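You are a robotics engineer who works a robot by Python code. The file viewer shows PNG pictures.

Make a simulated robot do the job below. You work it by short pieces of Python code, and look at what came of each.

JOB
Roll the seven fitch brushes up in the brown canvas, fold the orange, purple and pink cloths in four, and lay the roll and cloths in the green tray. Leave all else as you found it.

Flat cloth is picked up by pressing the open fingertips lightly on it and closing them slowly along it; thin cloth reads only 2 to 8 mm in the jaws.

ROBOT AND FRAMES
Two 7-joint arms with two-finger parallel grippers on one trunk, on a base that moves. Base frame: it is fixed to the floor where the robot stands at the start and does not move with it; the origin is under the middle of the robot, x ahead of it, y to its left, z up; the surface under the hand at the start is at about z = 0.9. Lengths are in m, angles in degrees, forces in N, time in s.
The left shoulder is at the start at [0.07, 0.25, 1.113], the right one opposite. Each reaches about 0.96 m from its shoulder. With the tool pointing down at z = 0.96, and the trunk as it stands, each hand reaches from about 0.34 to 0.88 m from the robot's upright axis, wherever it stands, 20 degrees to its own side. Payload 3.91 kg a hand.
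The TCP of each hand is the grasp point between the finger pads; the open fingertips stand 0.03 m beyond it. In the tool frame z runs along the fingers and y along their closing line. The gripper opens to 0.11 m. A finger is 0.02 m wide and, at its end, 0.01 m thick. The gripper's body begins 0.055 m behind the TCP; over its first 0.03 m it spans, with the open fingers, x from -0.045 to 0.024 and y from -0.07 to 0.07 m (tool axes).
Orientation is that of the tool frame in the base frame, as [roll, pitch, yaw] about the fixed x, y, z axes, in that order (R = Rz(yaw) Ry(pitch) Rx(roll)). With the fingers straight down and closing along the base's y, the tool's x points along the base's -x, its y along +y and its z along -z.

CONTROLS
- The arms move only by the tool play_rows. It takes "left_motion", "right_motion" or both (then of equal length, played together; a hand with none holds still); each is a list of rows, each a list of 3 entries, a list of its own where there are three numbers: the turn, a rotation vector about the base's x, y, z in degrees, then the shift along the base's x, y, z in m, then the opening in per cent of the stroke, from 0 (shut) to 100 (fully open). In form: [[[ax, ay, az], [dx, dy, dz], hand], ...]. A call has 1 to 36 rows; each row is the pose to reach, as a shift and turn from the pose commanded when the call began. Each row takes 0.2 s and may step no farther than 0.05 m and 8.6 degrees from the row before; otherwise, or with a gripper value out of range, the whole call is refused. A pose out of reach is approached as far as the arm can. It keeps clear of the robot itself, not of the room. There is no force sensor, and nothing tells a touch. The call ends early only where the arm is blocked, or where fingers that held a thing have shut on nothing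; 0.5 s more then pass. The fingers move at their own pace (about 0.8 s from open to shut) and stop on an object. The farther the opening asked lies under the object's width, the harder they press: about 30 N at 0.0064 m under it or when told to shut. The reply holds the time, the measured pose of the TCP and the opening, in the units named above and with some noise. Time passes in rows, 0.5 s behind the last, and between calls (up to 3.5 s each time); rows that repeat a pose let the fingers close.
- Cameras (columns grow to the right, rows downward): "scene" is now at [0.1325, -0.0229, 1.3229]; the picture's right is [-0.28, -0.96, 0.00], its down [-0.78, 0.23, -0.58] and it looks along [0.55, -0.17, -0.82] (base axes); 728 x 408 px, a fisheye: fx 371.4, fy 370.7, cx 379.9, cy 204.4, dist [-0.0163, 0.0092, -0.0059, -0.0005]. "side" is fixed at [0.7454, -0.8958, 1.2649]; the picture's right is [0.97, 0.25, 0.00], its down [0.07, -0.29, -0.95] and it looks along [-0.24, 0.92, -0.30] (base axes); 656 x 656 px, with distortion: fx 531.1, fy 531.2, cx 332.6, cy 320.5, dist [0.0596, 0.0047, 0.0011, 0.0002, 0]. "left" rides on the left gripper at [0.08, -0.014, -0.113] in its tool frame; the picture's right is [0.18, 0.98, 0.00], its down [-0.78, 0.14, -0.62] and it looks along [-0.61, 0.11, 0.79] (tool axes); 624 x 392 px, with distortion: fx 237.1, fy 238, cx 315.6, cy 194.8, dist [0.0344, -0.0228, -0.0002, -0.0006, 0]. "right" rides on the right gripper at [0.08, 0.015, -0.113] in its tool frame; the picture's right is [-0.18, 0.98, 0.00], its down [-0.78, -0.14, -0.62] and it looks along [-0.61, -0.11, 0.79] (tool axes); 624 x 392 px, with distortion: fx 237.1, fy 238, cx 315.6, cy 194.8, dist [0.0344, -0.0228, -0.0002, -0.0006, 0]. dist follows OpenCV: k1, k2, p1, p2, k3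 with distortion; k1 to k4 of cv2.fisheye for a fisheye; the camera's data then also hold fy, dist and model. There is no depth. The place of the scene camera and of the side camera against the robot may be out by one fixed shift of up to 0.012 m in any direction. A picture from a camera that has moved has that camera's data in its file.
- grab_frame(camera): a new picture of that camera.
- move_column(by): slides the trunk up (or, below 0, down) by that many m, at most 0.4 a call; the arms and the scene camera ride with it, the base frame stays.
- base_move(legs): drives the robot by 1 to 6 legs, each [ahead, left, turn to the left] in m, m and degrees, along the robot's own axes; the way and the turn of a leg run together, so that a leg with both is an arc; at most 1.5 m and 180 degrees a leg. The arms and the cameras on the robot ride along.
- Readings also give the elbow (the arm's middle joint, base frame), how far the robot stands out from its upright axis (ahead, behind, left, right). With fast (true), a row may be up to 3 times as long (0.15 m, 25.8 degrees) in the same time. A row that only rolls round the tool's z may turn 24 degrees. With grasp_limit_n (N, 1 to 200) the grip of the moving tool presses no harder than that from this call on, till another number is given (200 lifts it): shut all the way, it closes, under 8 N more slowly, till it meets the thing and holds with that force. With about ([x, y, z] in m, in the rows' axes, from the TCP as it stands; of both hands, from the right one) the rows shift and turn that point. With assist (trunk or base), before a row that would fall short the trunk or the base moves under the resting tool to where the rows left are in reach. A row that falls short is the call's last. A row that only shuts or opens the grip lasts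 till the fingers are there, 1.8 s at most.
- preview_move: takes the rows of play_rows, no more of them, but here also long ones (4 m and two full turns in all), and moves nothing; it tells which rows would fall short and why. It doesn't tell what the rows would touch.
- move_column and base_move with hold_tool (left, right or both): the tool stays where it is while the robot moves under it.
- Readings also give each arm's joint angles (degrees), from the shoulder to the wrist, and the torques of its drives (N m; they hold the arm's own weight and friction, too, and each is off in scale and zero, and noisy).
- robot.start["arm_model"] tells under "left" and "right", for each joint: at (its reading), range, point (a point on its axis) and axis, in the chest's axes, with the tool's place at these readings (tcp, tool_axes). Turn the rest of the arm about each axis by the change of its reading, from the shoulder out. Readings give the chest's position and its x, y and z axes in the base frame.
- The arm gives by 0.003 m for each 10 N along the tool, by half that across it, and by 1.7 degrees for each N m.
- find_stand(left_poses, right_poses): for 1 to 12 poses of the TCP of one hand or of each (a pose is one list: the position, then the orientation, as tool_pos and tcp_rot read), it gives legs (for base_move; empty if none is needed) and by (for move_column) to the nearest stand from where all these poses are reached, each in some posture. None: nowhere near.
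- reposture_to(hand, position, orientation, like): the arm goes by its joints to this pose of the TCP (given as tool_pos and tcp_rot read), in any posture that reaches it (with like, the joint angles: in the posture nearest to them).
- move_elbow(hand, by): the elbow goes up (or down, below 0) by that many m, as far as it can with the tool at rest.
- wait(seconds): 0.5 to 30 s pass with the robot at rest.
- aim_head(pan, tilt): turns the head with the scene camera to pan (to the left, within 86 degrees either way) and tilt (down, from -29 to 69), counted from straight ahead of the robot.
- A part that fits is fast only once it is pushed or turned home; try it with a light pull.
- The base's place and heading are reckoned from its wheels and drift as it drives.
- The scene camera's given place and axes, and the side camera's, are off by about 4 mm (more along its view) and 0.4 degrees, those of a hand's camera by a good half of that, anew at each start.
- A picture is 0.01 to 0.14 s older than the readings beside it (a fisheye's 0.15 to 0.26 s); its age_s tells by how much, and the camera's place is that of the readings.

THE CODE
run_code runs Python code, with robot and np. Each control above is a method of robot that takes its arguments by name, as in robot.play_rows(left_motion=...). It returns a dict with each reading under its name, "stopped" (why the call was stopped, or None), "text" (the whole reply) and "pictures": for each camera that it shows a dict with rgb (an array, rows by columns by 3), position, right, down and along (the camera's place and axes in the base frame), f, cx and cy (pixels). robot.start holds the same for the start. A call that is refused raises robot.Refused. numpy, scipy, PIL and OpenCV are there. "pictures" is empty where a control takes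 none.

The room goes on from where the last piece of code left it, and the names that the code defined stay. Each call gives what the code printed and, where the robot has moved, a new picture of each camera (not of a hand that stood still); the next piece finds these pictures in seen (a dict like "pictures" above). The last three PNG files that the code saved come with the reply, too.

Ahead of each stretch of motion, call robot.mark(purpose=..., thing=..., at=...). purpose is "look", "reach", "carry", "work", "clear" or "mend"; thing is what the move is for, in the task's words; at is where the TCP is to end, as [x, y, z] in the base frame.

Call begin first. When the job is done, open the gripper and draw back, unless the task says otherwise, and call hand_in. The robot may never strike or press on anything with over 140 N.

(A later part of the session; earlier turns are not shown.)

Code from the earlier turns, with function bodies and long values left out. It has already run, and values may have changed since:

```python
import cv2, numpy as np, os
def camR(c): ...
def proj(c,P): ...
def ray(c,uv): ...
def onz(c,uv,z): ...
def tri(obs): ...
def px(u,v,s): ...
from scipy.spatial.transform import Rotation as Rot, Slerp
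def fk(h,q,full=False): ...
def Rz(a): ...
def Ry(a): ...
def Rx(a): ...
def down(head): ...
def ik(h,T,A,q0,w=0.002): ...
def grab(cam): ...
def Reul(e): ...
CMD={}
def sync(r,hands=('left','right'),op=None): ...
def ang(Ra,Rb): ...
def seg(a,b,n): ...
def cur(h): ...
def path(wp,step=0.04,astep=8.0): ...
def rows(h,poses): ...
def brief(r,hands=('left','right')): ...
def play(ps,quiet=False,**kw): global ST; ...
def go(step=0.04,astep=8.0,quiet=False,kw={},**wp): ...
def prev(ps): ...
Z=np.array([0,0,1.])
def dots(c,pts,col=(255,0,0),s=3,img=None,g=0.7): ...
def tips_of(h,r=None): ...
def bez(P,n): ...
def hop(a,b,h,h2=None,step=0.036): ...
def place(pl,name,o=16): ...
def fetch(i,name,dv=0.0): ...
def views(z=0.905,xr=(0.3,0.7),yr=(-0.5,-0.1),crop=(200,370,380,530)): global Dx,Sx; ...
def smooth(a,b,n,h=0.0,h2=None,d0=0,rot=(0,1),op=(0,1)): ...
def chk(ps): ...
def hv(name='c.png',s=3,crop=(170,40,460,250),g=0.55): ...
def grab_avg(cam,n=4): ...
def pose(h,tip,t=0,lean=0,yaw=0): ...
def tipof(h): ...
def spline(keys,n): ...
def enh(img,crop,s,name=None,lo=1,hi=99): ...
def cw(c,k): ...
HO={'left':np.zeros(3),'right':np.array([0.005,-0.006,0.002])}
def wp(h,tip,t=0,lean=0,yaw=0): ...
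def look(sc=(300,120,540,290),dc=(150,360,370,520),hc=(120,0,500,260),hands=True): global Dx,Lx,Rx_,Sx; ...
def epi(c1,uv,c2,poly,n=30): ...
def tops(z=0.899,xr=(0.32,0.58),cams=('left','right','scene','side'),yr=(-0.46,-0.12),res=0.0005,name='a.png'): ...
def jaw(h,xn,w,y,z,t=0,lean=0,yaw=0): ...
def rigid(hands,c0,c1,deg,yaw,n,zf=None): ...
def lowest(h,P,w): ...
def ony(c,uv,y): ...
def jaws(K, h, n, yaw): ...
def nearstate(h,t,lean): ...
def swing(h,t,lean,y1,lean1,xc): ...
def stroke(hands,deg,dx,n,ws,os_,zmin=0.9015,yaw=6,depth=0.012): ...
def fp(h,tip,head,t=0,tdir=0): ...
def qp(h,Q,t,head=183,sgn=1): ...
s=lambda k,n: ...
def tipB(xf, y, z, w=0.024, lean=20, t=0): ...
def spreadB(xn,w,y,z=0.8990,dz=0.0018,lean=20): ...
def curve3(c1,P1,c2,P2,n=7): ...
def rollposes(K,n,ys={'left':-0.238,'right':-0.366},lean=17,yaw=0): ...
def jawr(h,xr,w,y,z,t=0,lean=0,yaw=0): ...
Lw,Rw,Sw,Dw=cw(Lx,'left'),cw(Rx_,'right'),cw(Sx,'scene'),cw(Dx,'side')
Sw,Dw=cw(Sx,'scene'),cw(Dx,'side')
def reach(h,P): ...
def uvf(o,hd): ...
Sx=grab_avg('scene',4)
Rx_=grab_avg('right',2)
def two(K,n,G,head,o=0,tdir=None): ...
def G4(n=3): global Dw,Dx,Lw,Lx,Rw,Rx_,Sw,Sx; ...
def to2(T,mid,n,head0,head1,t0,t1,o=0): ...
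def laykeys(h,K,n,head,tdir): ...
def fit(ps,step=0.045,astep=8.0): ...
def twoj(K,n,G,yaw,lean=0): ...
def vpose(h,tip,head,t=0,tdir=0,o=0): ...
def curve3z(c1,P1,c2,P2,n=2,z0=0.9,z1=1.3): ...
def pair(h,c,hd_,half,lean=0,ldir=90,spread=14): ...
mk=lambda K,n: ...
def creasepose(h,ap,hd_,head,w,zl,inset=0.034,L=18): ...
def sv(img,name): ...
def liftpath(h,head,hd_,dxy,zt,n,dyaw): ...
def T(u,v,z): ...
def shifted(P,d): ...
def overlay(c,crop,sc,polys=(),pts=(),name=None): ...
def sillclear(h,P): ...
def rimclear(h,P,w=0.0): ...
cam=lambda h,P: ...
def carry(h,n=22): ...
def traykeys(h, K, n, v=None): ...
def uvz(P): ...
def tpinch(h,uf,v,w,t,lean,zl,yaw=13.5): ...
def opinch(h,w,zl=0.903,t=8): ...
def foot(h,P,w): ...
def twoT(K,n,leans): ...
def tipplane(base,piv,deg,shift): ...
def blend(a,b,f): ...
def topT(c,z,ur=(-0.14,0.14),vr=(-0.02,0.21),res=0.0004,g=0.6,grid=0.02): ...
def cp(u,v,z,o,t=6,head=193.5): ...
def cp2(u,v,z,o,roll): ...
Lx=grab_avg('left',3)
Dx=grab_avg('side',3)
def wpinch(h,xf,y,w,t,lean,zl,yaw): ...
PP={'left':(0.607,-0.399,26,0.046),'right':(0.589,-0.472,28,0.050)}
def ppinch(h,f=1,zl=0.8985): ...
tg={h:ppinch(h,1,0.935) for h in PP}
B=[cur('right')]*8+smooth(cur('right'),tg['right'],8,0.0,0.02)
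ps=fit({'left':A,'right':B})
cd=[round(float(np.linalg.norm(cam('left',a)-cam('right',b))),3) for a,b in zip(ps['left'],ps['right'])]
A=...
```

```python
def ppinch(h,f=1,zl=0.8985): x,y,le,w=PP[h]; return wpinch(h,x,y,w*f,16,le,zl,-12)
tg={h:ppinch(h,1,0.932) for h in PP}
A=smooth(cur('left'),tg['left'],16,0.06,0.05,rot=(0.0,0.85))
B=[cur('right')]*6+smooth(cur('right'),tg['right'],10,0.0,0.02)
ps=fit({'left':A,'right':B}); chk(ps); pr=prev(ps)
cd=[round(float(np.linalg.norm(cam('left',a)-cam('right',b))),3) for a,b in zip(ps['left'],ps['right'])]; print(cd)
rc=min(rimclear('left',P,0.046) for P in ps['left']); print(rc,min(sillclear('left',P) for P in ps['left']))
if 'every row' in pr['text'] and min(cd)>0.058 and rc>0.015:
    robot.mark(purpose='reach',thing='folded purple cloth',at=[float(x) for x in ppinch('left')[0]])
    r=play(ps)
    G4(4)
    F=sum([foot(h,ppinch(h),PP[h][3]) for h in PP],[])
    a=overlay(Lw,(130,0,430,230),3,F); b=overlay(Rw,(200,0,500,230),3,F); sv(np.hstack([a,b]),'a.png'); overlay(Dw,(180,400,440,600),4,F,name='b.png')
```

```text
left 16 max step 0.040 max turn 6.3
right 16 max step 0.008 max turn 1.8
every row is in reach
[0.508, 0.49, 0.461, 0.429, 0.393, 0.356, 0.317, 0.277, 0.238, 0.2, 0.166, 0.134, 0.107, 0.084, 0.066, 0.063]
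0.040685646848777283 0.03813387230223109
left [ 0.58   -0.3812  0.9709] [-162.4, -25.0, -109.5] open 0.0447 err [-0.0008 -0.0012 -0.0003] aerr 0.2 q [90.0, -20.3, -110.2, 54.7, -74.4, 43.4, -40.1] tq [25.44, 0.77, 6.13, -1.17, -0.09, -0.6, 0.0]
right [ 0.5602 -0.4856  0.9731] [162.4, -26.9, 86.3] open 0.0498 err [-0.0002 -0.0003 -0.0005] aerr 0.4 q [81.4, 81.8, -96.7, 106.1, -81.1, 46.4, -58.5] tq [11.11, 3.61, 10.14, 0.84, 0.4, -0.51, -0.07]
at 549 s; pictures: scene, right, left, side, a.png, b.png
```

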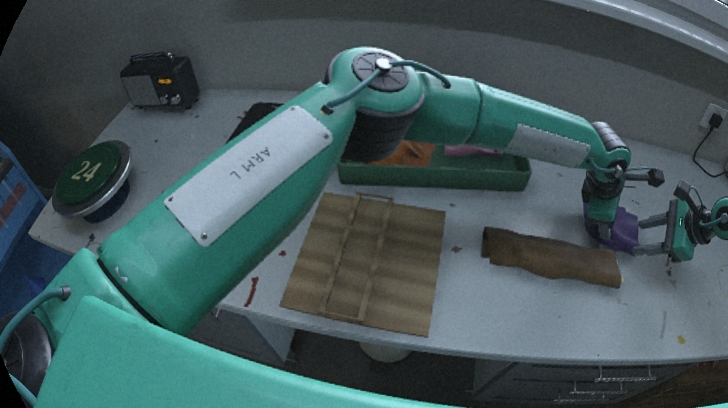

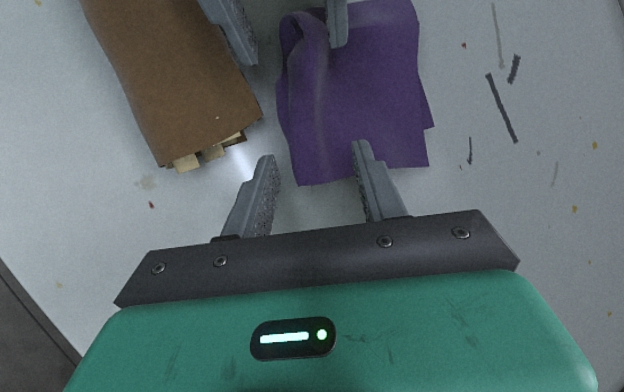

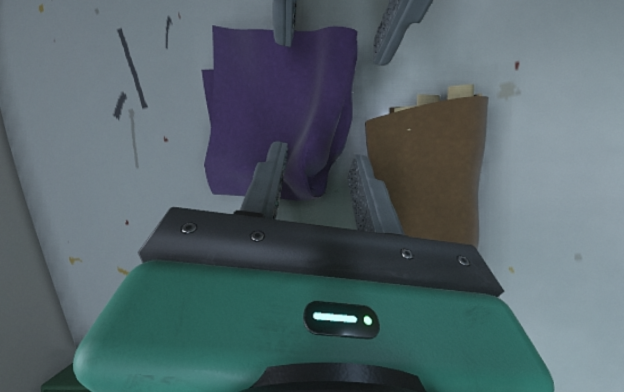

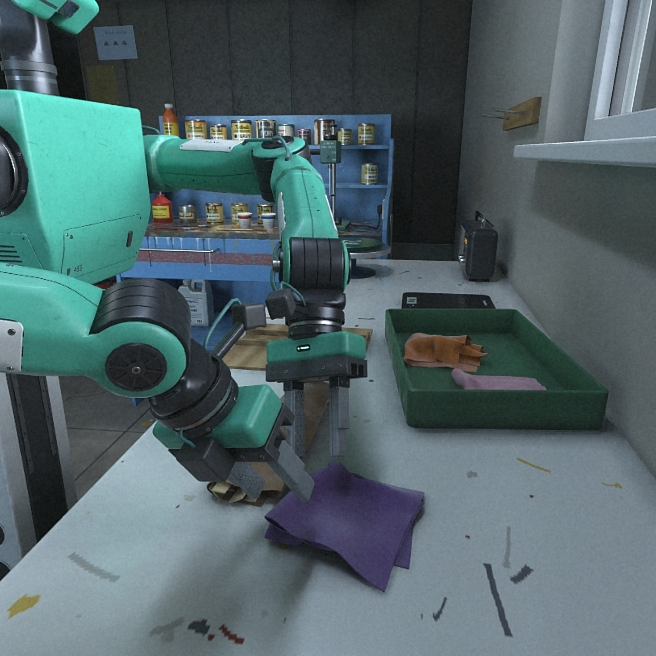

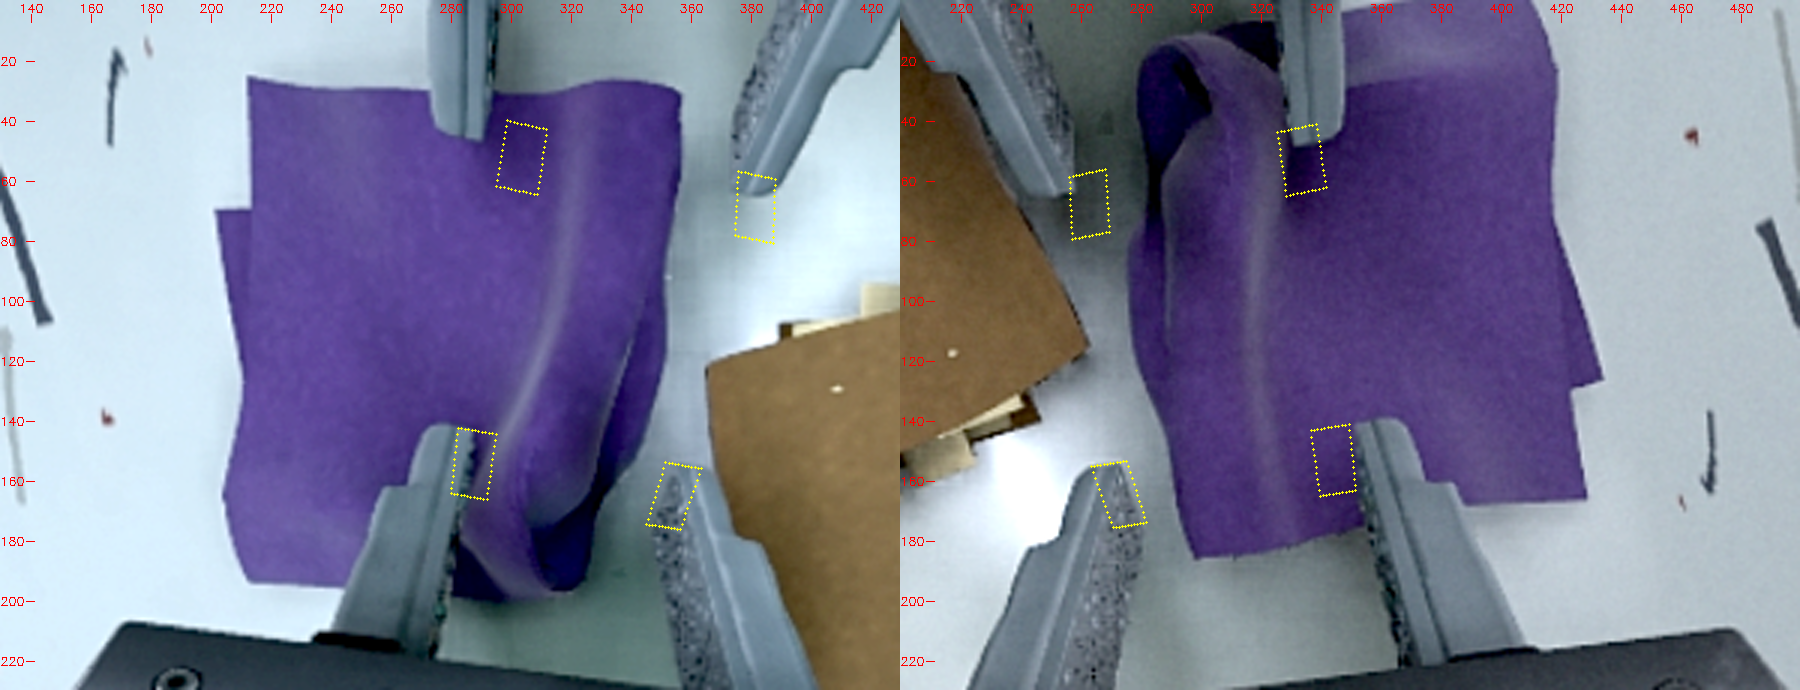

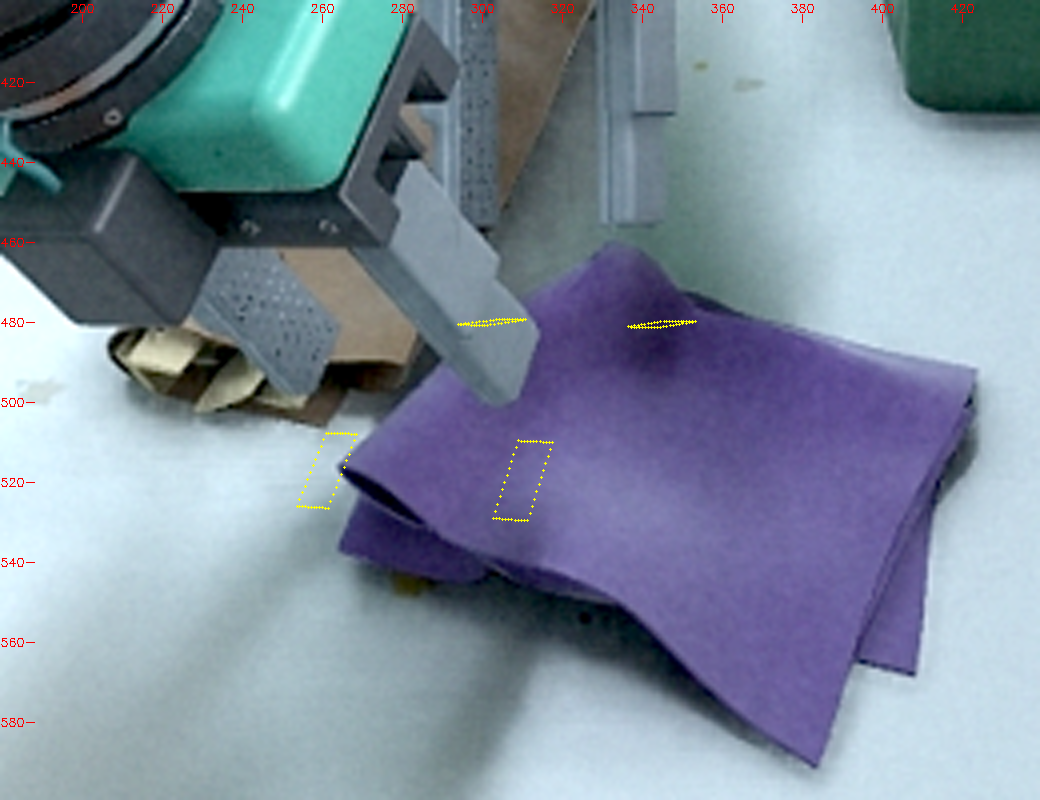

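```python
PP={'left':(0.609,-0.400,26,0.046),'right':(0.589,-0.471,28,0.050)}
print(np.linalg.norm(cam('left',ppinch('left'))-cam('right',ppinch('right'))))
ps={h:smooth(cur(h),ppinch(h,1,0.8988),4) for h in PP}
r=play(ps)
err={h:np.array(r[h+'_tool_pos'])-CMD[h]['p'] for h in PP}
if max(e[2] for e in err.values())<0.004:
    fs=np.r_[np.linspace(1,0,11)[1:],0]
    r=play({h:[ppinch(h,f,0.8988) for f in fs] for h in PP})
G4(4)
sv(np.vstack([enh(Lx['rgb'],(100,0,524,260),2.3),enh(Rx_['rgb'],(100,0,524,260),2.3)]),'a.png'); enh(Dx['rgb'],(200,420,450,610),4.5,'b.png')
```

```text
0.06127498287038332
left [ 0.5818 -0.3813  0.9379] [-162.4, -24.9, -109.5] open 0.0447 err [-0.001  -0.0003 -0.0001] aerr 0.1 q [86.5, -21.3, -111.5, 51.9, -75.4, 42.0, -41.8] tq [24.48, -1.17, 6.09, -1.34, 0.03, -0.53, -0.04]
right [ 0.5602 -0.4845  0.9403] [162.4, -26.9, 86.4] open 0.0498 err [-0.0002 -0.0002 -0.0001] aerr 0.4 q [78.1, 80.3, -97.9, 104.5, -81.8, 42.3, -59.6] tq [11.59, 3.77, 9.95, 1.24, 0.25, -0.69, 0.03]
left [ 0.6024 -0.3861  0.9331] [-162.5, -25.0, -109.7] open 0.0042 err [-0.0021 -0.0005  0.0014] aerr 0.2 q [78.6, -22.9, -99.4, 42.7, -85.8, 49.5, -48.3] tq [23.69, -0.67, 4.18, 0.07, -0.38, -0.02, 0.04]
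right [ 0.5828 -0.4887  0.937 ] [161.9, -27.0, 86.5] open 0.0063 err [-0.0011  0.0006  0.0035] aerr 0.2 q [80.3, 77.6, -100.5, 99.9, -79.0, 41.5, -62.5] tq [10.17, 3.72, 6.71, 0.07, -0.13, 0.03, 0.02]
at 552 s; pictures: scene, right, left, side, a.png, b.png
```

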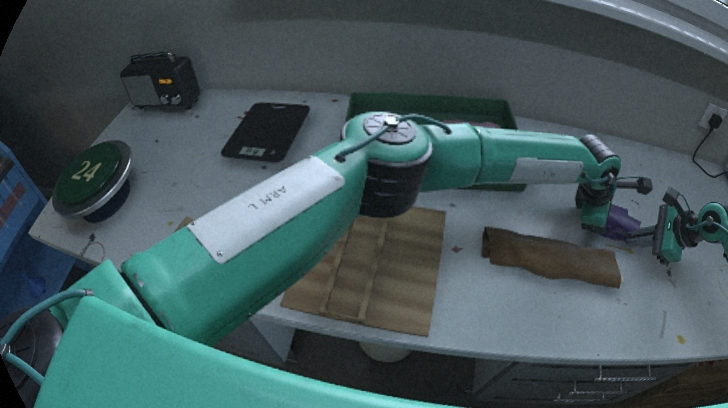

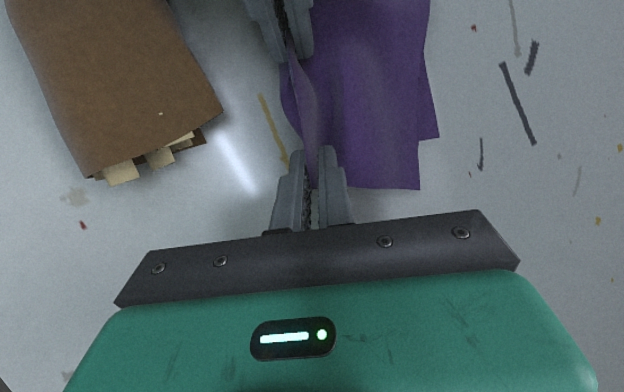

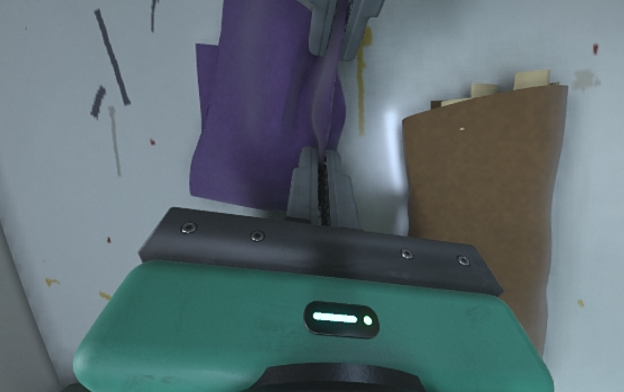

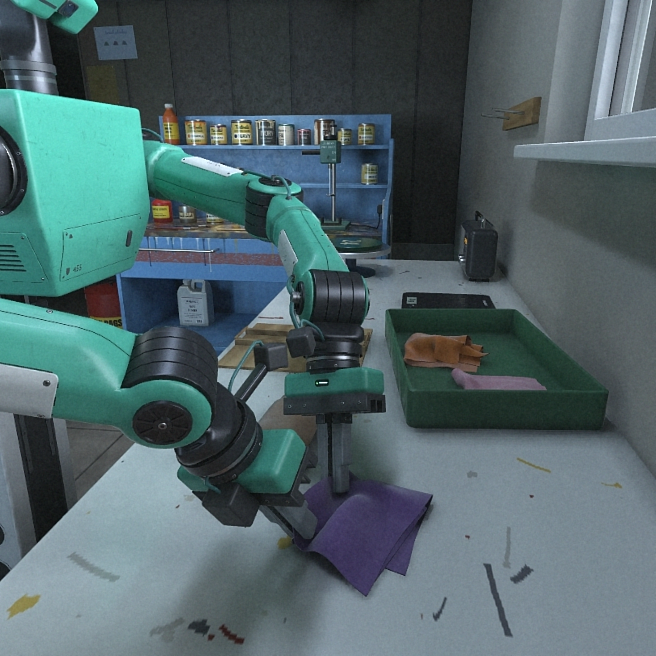

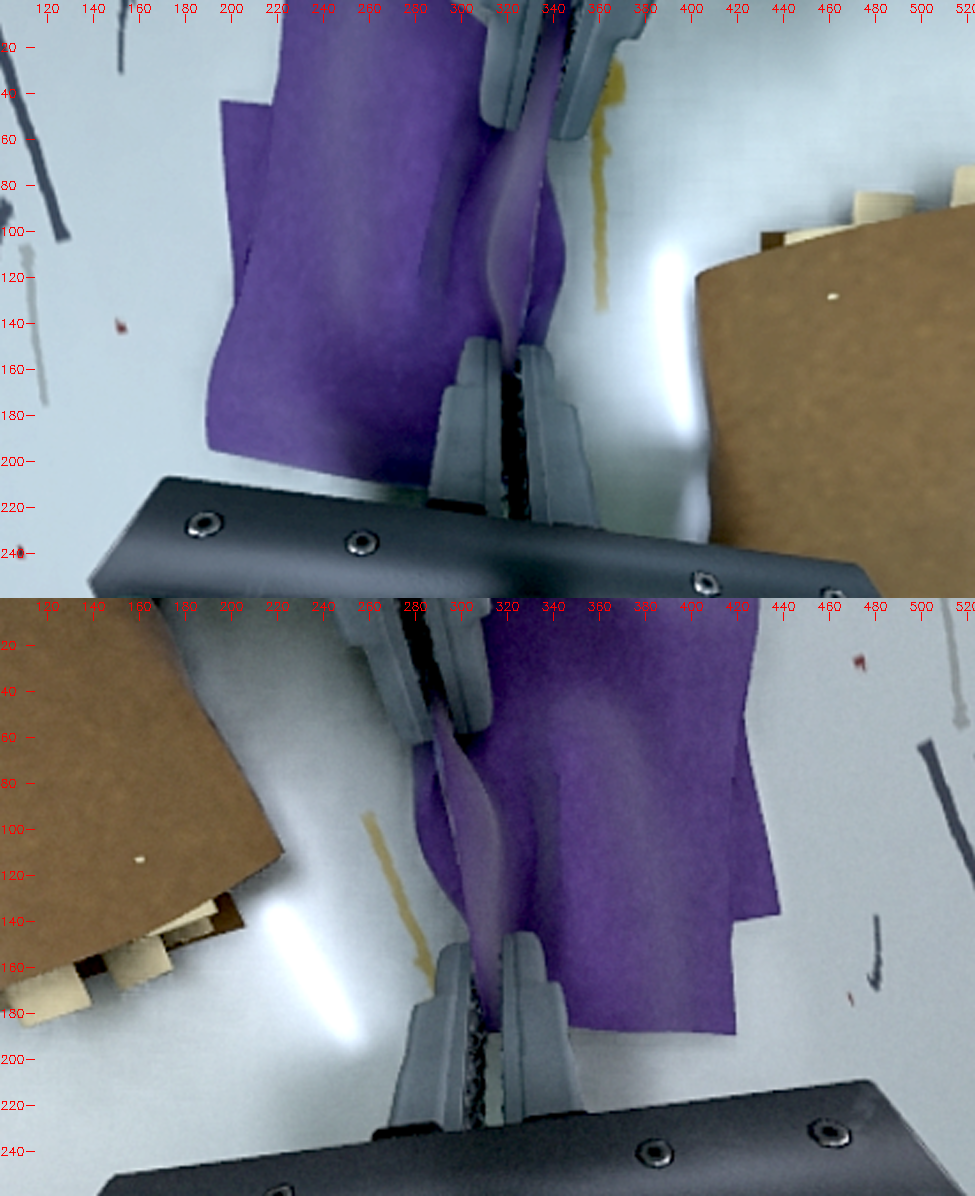

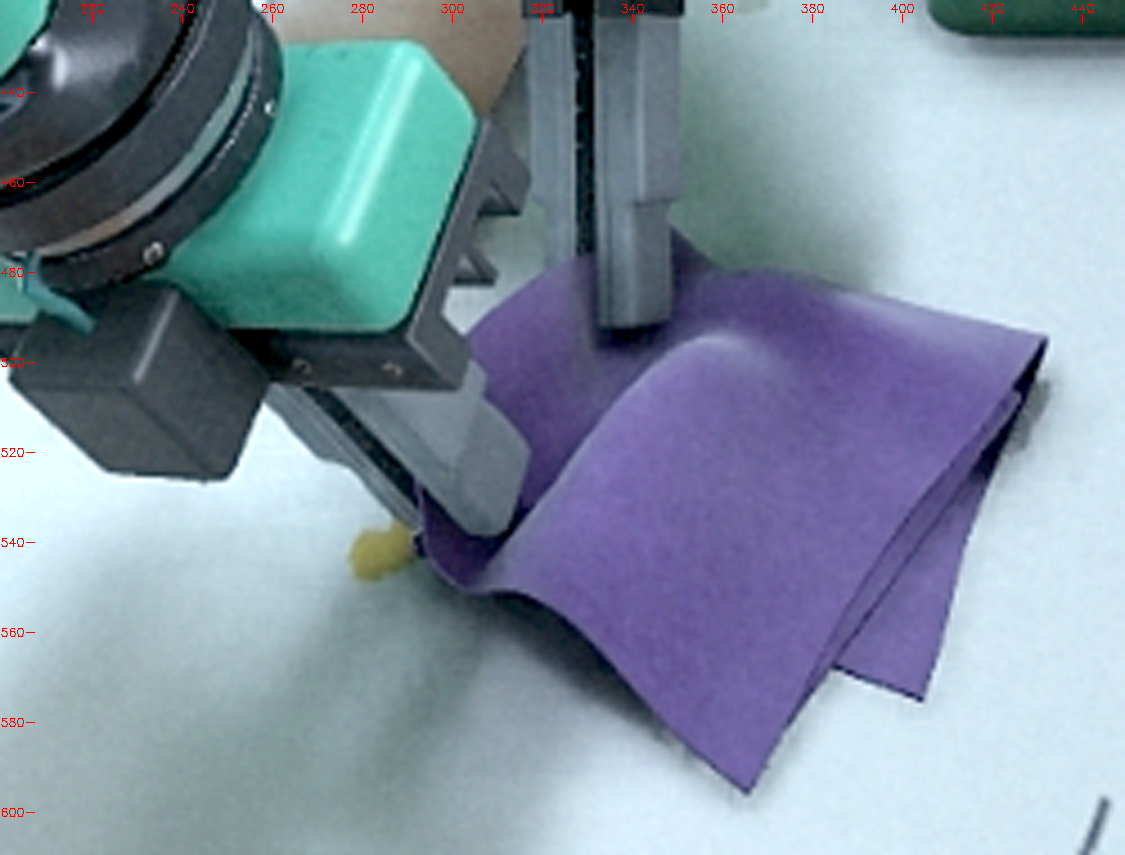

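```python
def twoW(K,n,leans):
    """K rows: x,y,z,tilt,yaw,axis yaw,half,open"""
    out={'left':[],'right':[]}
    for k in spline(K,n):
        _,vv=uvf(0,k[5])
        for h,sg in (('left',1),('right',-1)):
            out[h].append(wp(h,np.array(k[:3])+sg*k[6]*vv,k[3],leans[h],k[4])+(max(0,k[7]),))
    return out
tl,tr=[tipof(h)-HO[h] for h in ('left','right')]; c0=(tl+tr)/2; print(tl,tr)
LP={'left':26,'right':28}
K=[(c0[0],c0[1],c0[2],16,-12,-15.7,0.0369,0),(0.606,-0.432,0.945,19,-11,-13,0.037,0),(0.622,-0.420,0.995,22,-8,-9,0.0375,0),(0.640,-0.385,1.045,24,-3,-3,0.038,0),(0.660,-0.33,1.075,25,2,2,0.038,0)]
ps=twoW(K,14,LP); chk(ps); pr=prev(ps)
print([round(min(sillclear(h,P) for P in ps[h]),3) for h in ps])
if 'every row' in pr['text']:
    robot.mark(purpose='carry',thing='folded purple cloth to the green tray',at=[float(x) for x in ps['left'][-1][0]])
    r=play(ps)
    G4(6)
    sv(np.vstack([enh(Lx['rgb'],(150,0,500,240),2.6),enh(Rx_['rgb'],(150,0,500,240),2.6)]),'c.png'); enh(Sx['rgb'],(530,70,680,200),7,'a.png'); enh(Dx['rgb'],(330,280,480,470),5.5,'b.png')
```

```text
[ 0.609  -0.4     0.9058] [ 0.589  -0.471   0.9061]
left 14 max step 0.019 max turn 1.6
right 14 max step 0.020 max turn 1.6
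every row is in reach
[0.176, 0.185]
left [ 0.6462 -0.2795  1.0997] [-152.4, -23.6, -100.0] open 0.0041 err [-0.0006 -0.0002  0.0003] aerr 0.4 q [97.9, -5.4, -99.5, 69.2, -94.3, 50.2, -20.3] tq [26.39, 4.68, 7.06, -1.78, -0.5, 0.11, 0.02]
right [ 0.6556 -0.3863  1.1011] [152.5, -25.3, 104.6] open 0.005 err [-0.      0.0021  0.0001] aerr 0.3 q [92.7, 66.2, -91.7, 97.3, -76.7, 55.5, -65.3] tq [16.93, 1.6, 11.08, -0.97, -0.21, -0.57, -0.01]
at 556 s; pictures: scene, right, left, side, c.png, a.png, b.png
```

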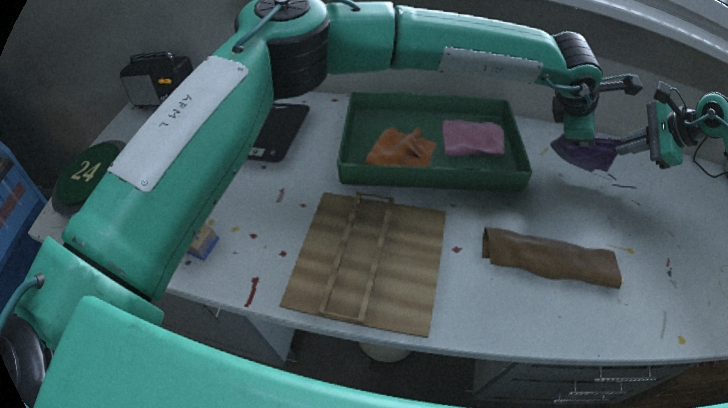

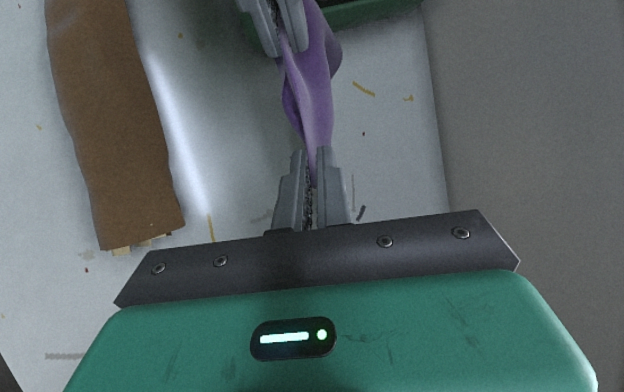

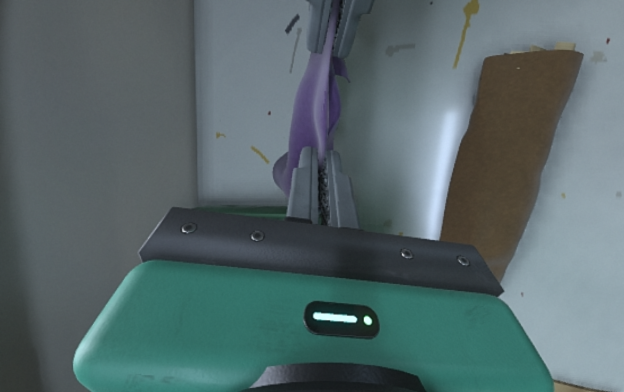

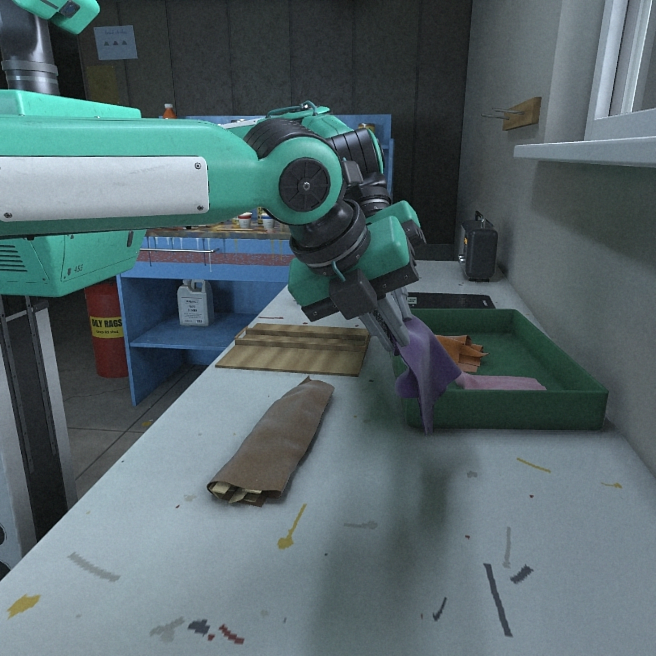

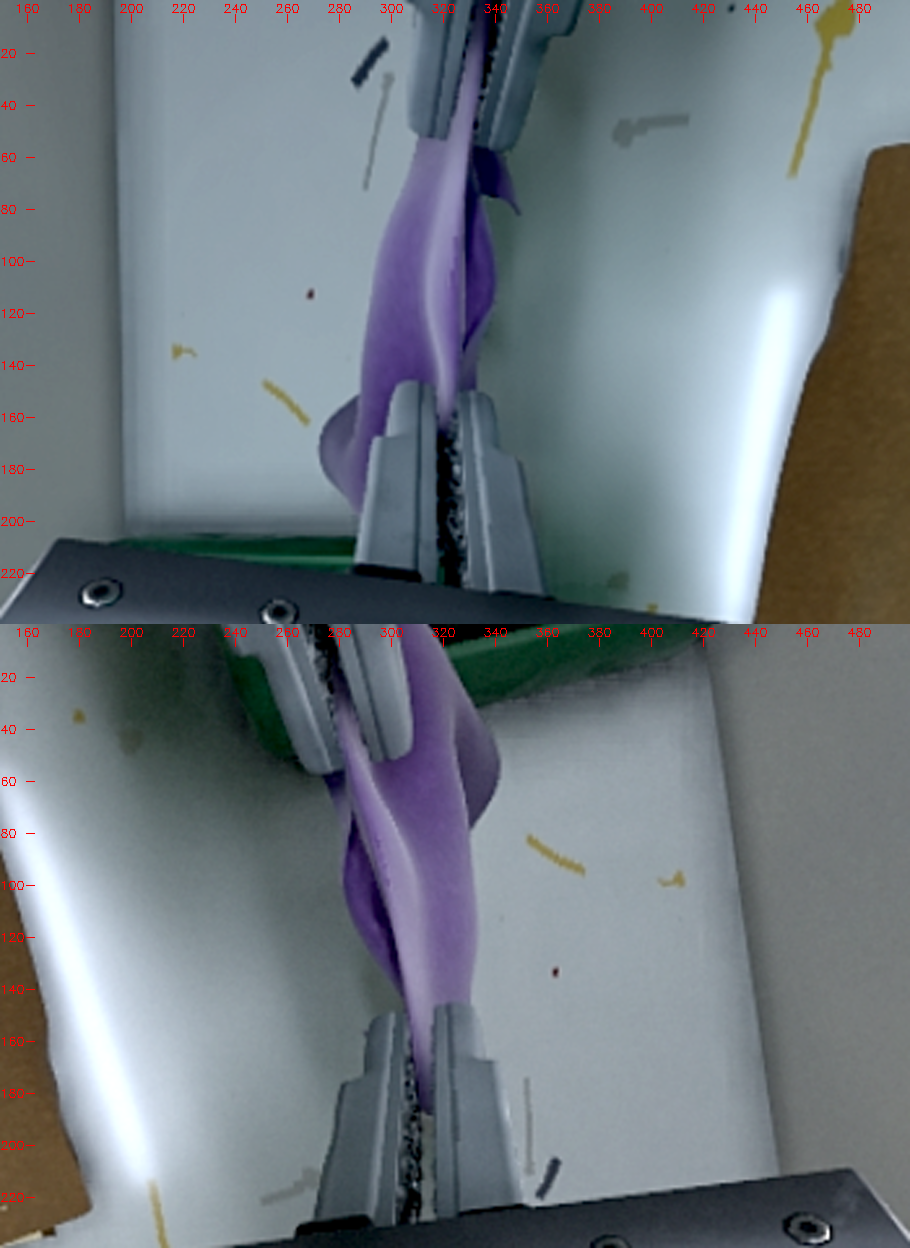

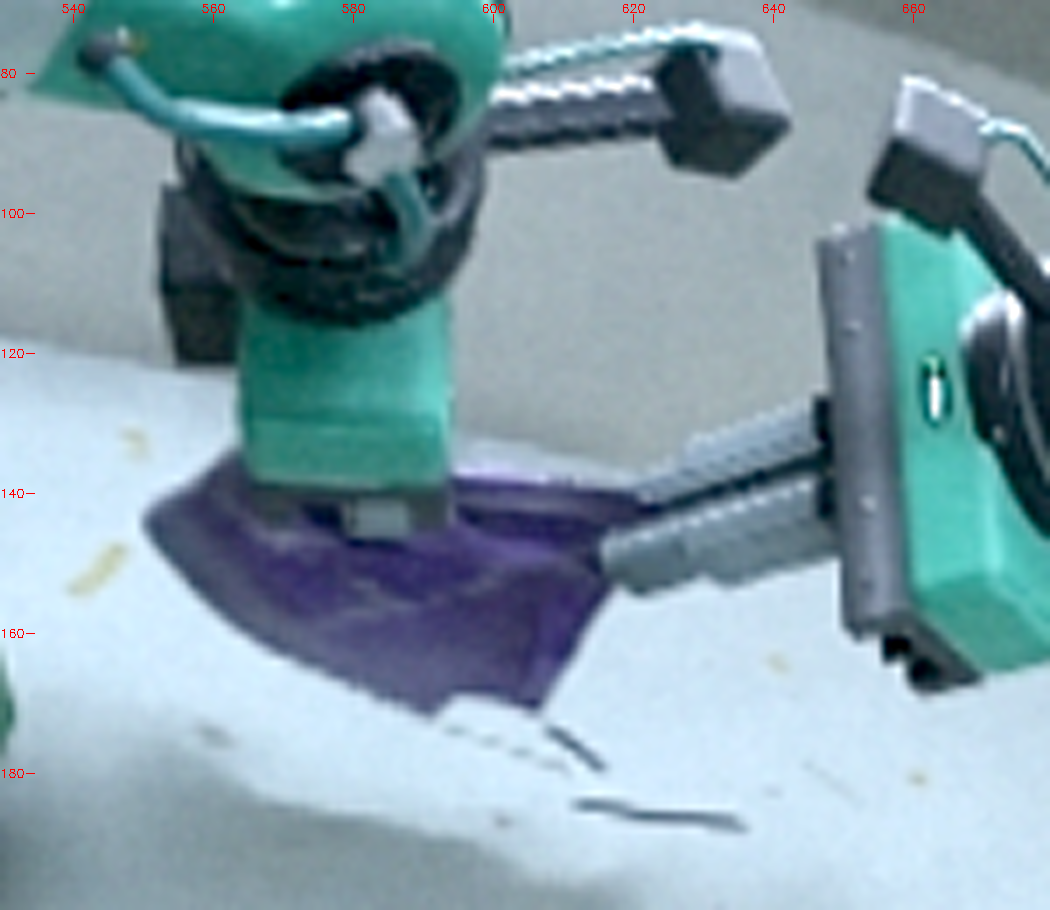

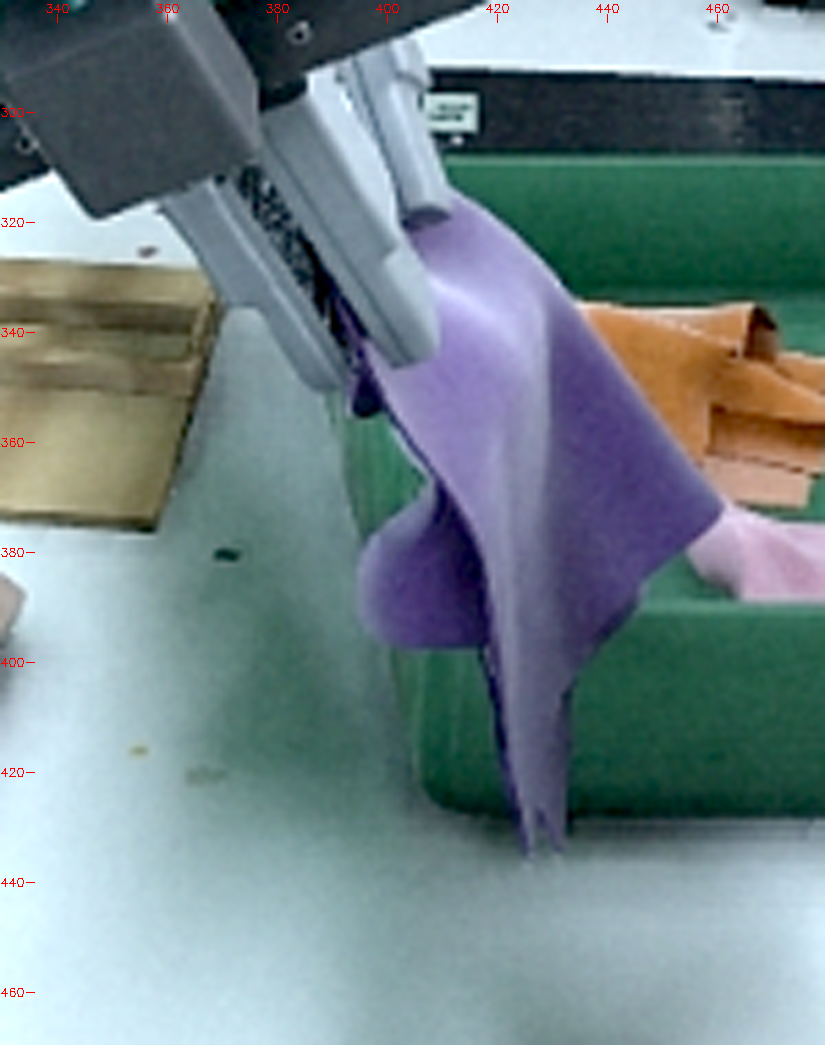

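```python
G4(16)
enh(Sx['rgb'],(545,128,625,180),14,'a.png',lo=1,hi=55); enh(Dx['rgb'],(385,330,465,440),10,'b.png',lo=1,hi=75)
sv(np.hstack([enh(Lx['rgb'],(300,40,370,160),8,lo=1,hi=50),enh(Rx_['rgb'],(260,40,330,160),8,lo=1,hi=50)]),'c.png')
```

```text
at 556 s; pictures: a.png, b.png, c.png
```

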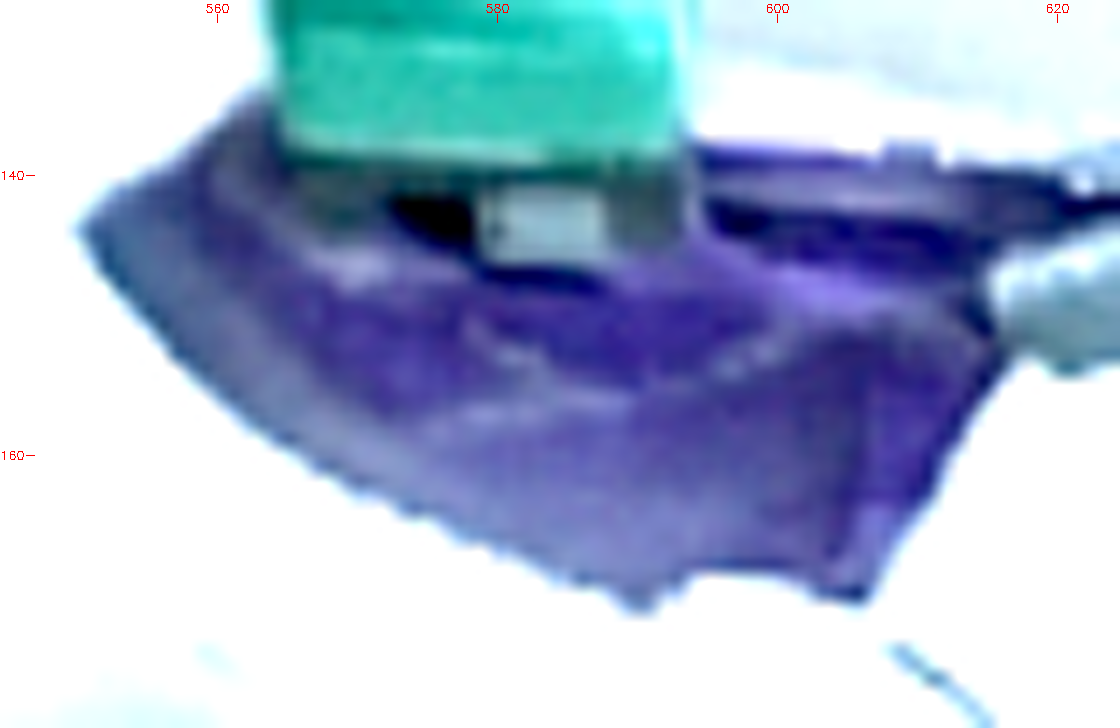

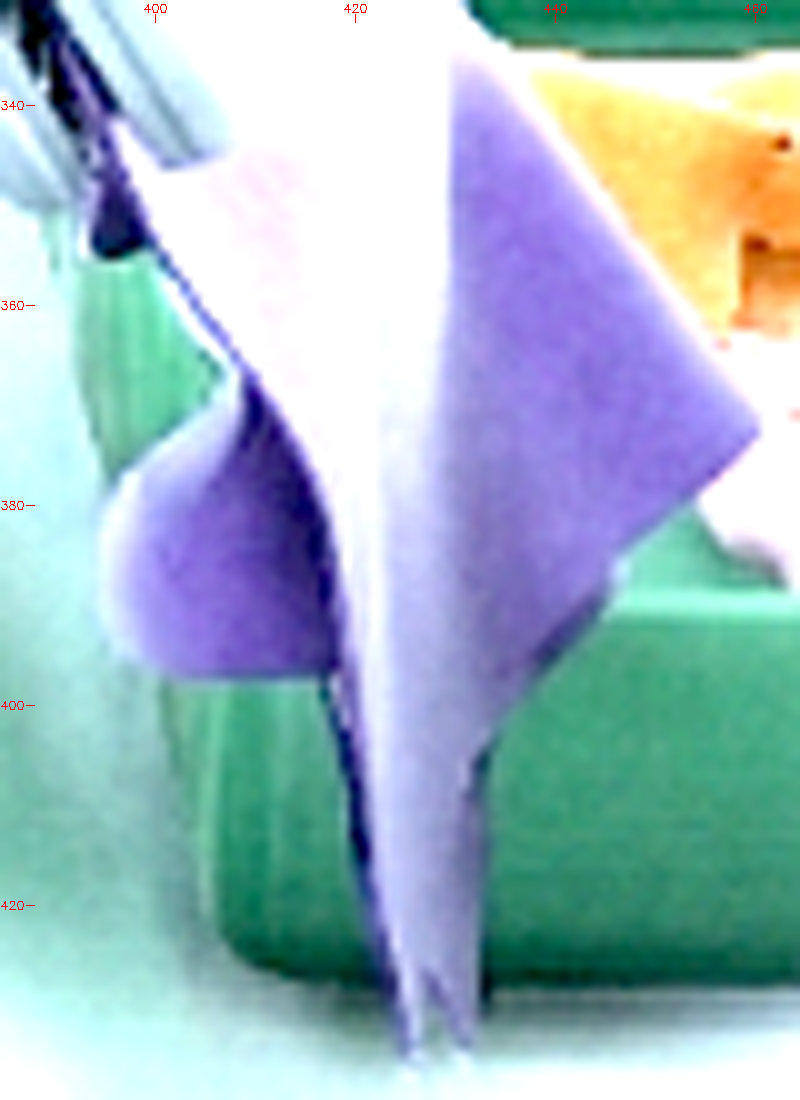

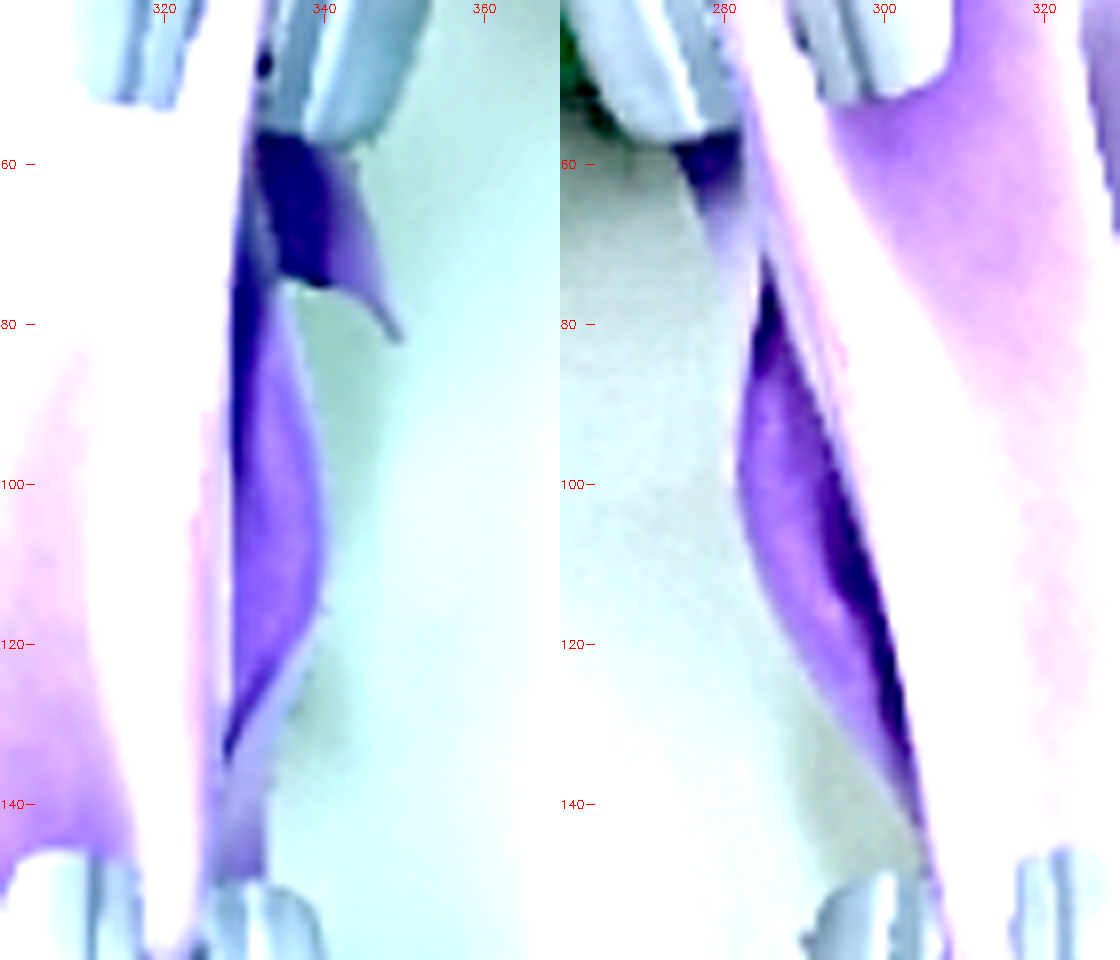

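```python
def tipplane2(base,piv,deg,axis,shift=np.zeros(3)):
    Q=Rot.from_rotvec(axis*np.radians(deg)).as_matrix()
    return {h:(piv+shift+HO[h]+Q@(base[h][0]-HO[h]-piv),Q@base[h][1],base[h][2]) for h in base}
BASE={h:cur(h) for h in ('left','right')}; PIV=tipof('left'); AX=uvf(0,2)[0]
n=7; L=[tipplane2(BASE,PIV,20*s(k,n),AX) for k in range(1,n+1)]
ps={h:[l[h] for l in L] for h in BASE}
RT=L[-1]['right']; cdir=RT[1][:,1]*np.sign(RT[1][:,1]@AX)
def ropen(w,adv=0.0,base=RT): return (base[0]-cdir*max(0,w/2-0.008)+base[1][:,2]*adv,base[1],w/0.11*100)
ps['right']+=[ropen(w) for w in (0.016,0.036,0.056,0.075,0.08)]; ps['left']+=[L[-1]['left']]*5
chk(ps); pr=prev(ps)
if 'every row' in pr['text']:
    robot.mark(purpose='mend',thing='purple cloth: free the tuck on its underside',at=[float(x) for x in ps['right'][-1][0]])
    r=play(ps)
    G4(8)
    sv(np.vstack([enh(Lx['rgb'],(150,0,500,240),2.6),enh(Rx_['rgb'],(150,0,500,240),2.6)]),'c.png'); enh(Sx['rgb'],(520,90,670,210),7,'a.png'); enh(Dx['rgb'],(320,280,480,470),5.5,'b.png')
```

```text
left 12 max step 0.002 max turn 4.5
right 12 max step 0.010 max turn 4.5
every row is in reach
left [ 0.6469 -0.2893  1.102 ] [-156.5, -3.5, -98.8] open 0.004 err [-0.0002 -0.0009 -0.0005] aerr 0.3 q [101.8, -16.4, -103.1, 56.2, -90.2, 67.4, -28.7] tq [26.01, 3.97, 6.32, -2.52, -0.35, -0.25, 0.01]
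right [ 0.6262 -0.388   1.0557] [146.0, -44.8, 108.1] open 0.0796 err [-0.0004 -0.0004 -0.0003] aerr 0.3 q [77.5, 72.4, -85.5, 98.9, -54.7, 41.2, -82.1] tq [14.93, 3.73, 10.08, 0.74, 0.59, -0.55, -0.05]
at 561 s; pictures: scene, right, left, side, c.png, a.png, b.png
```

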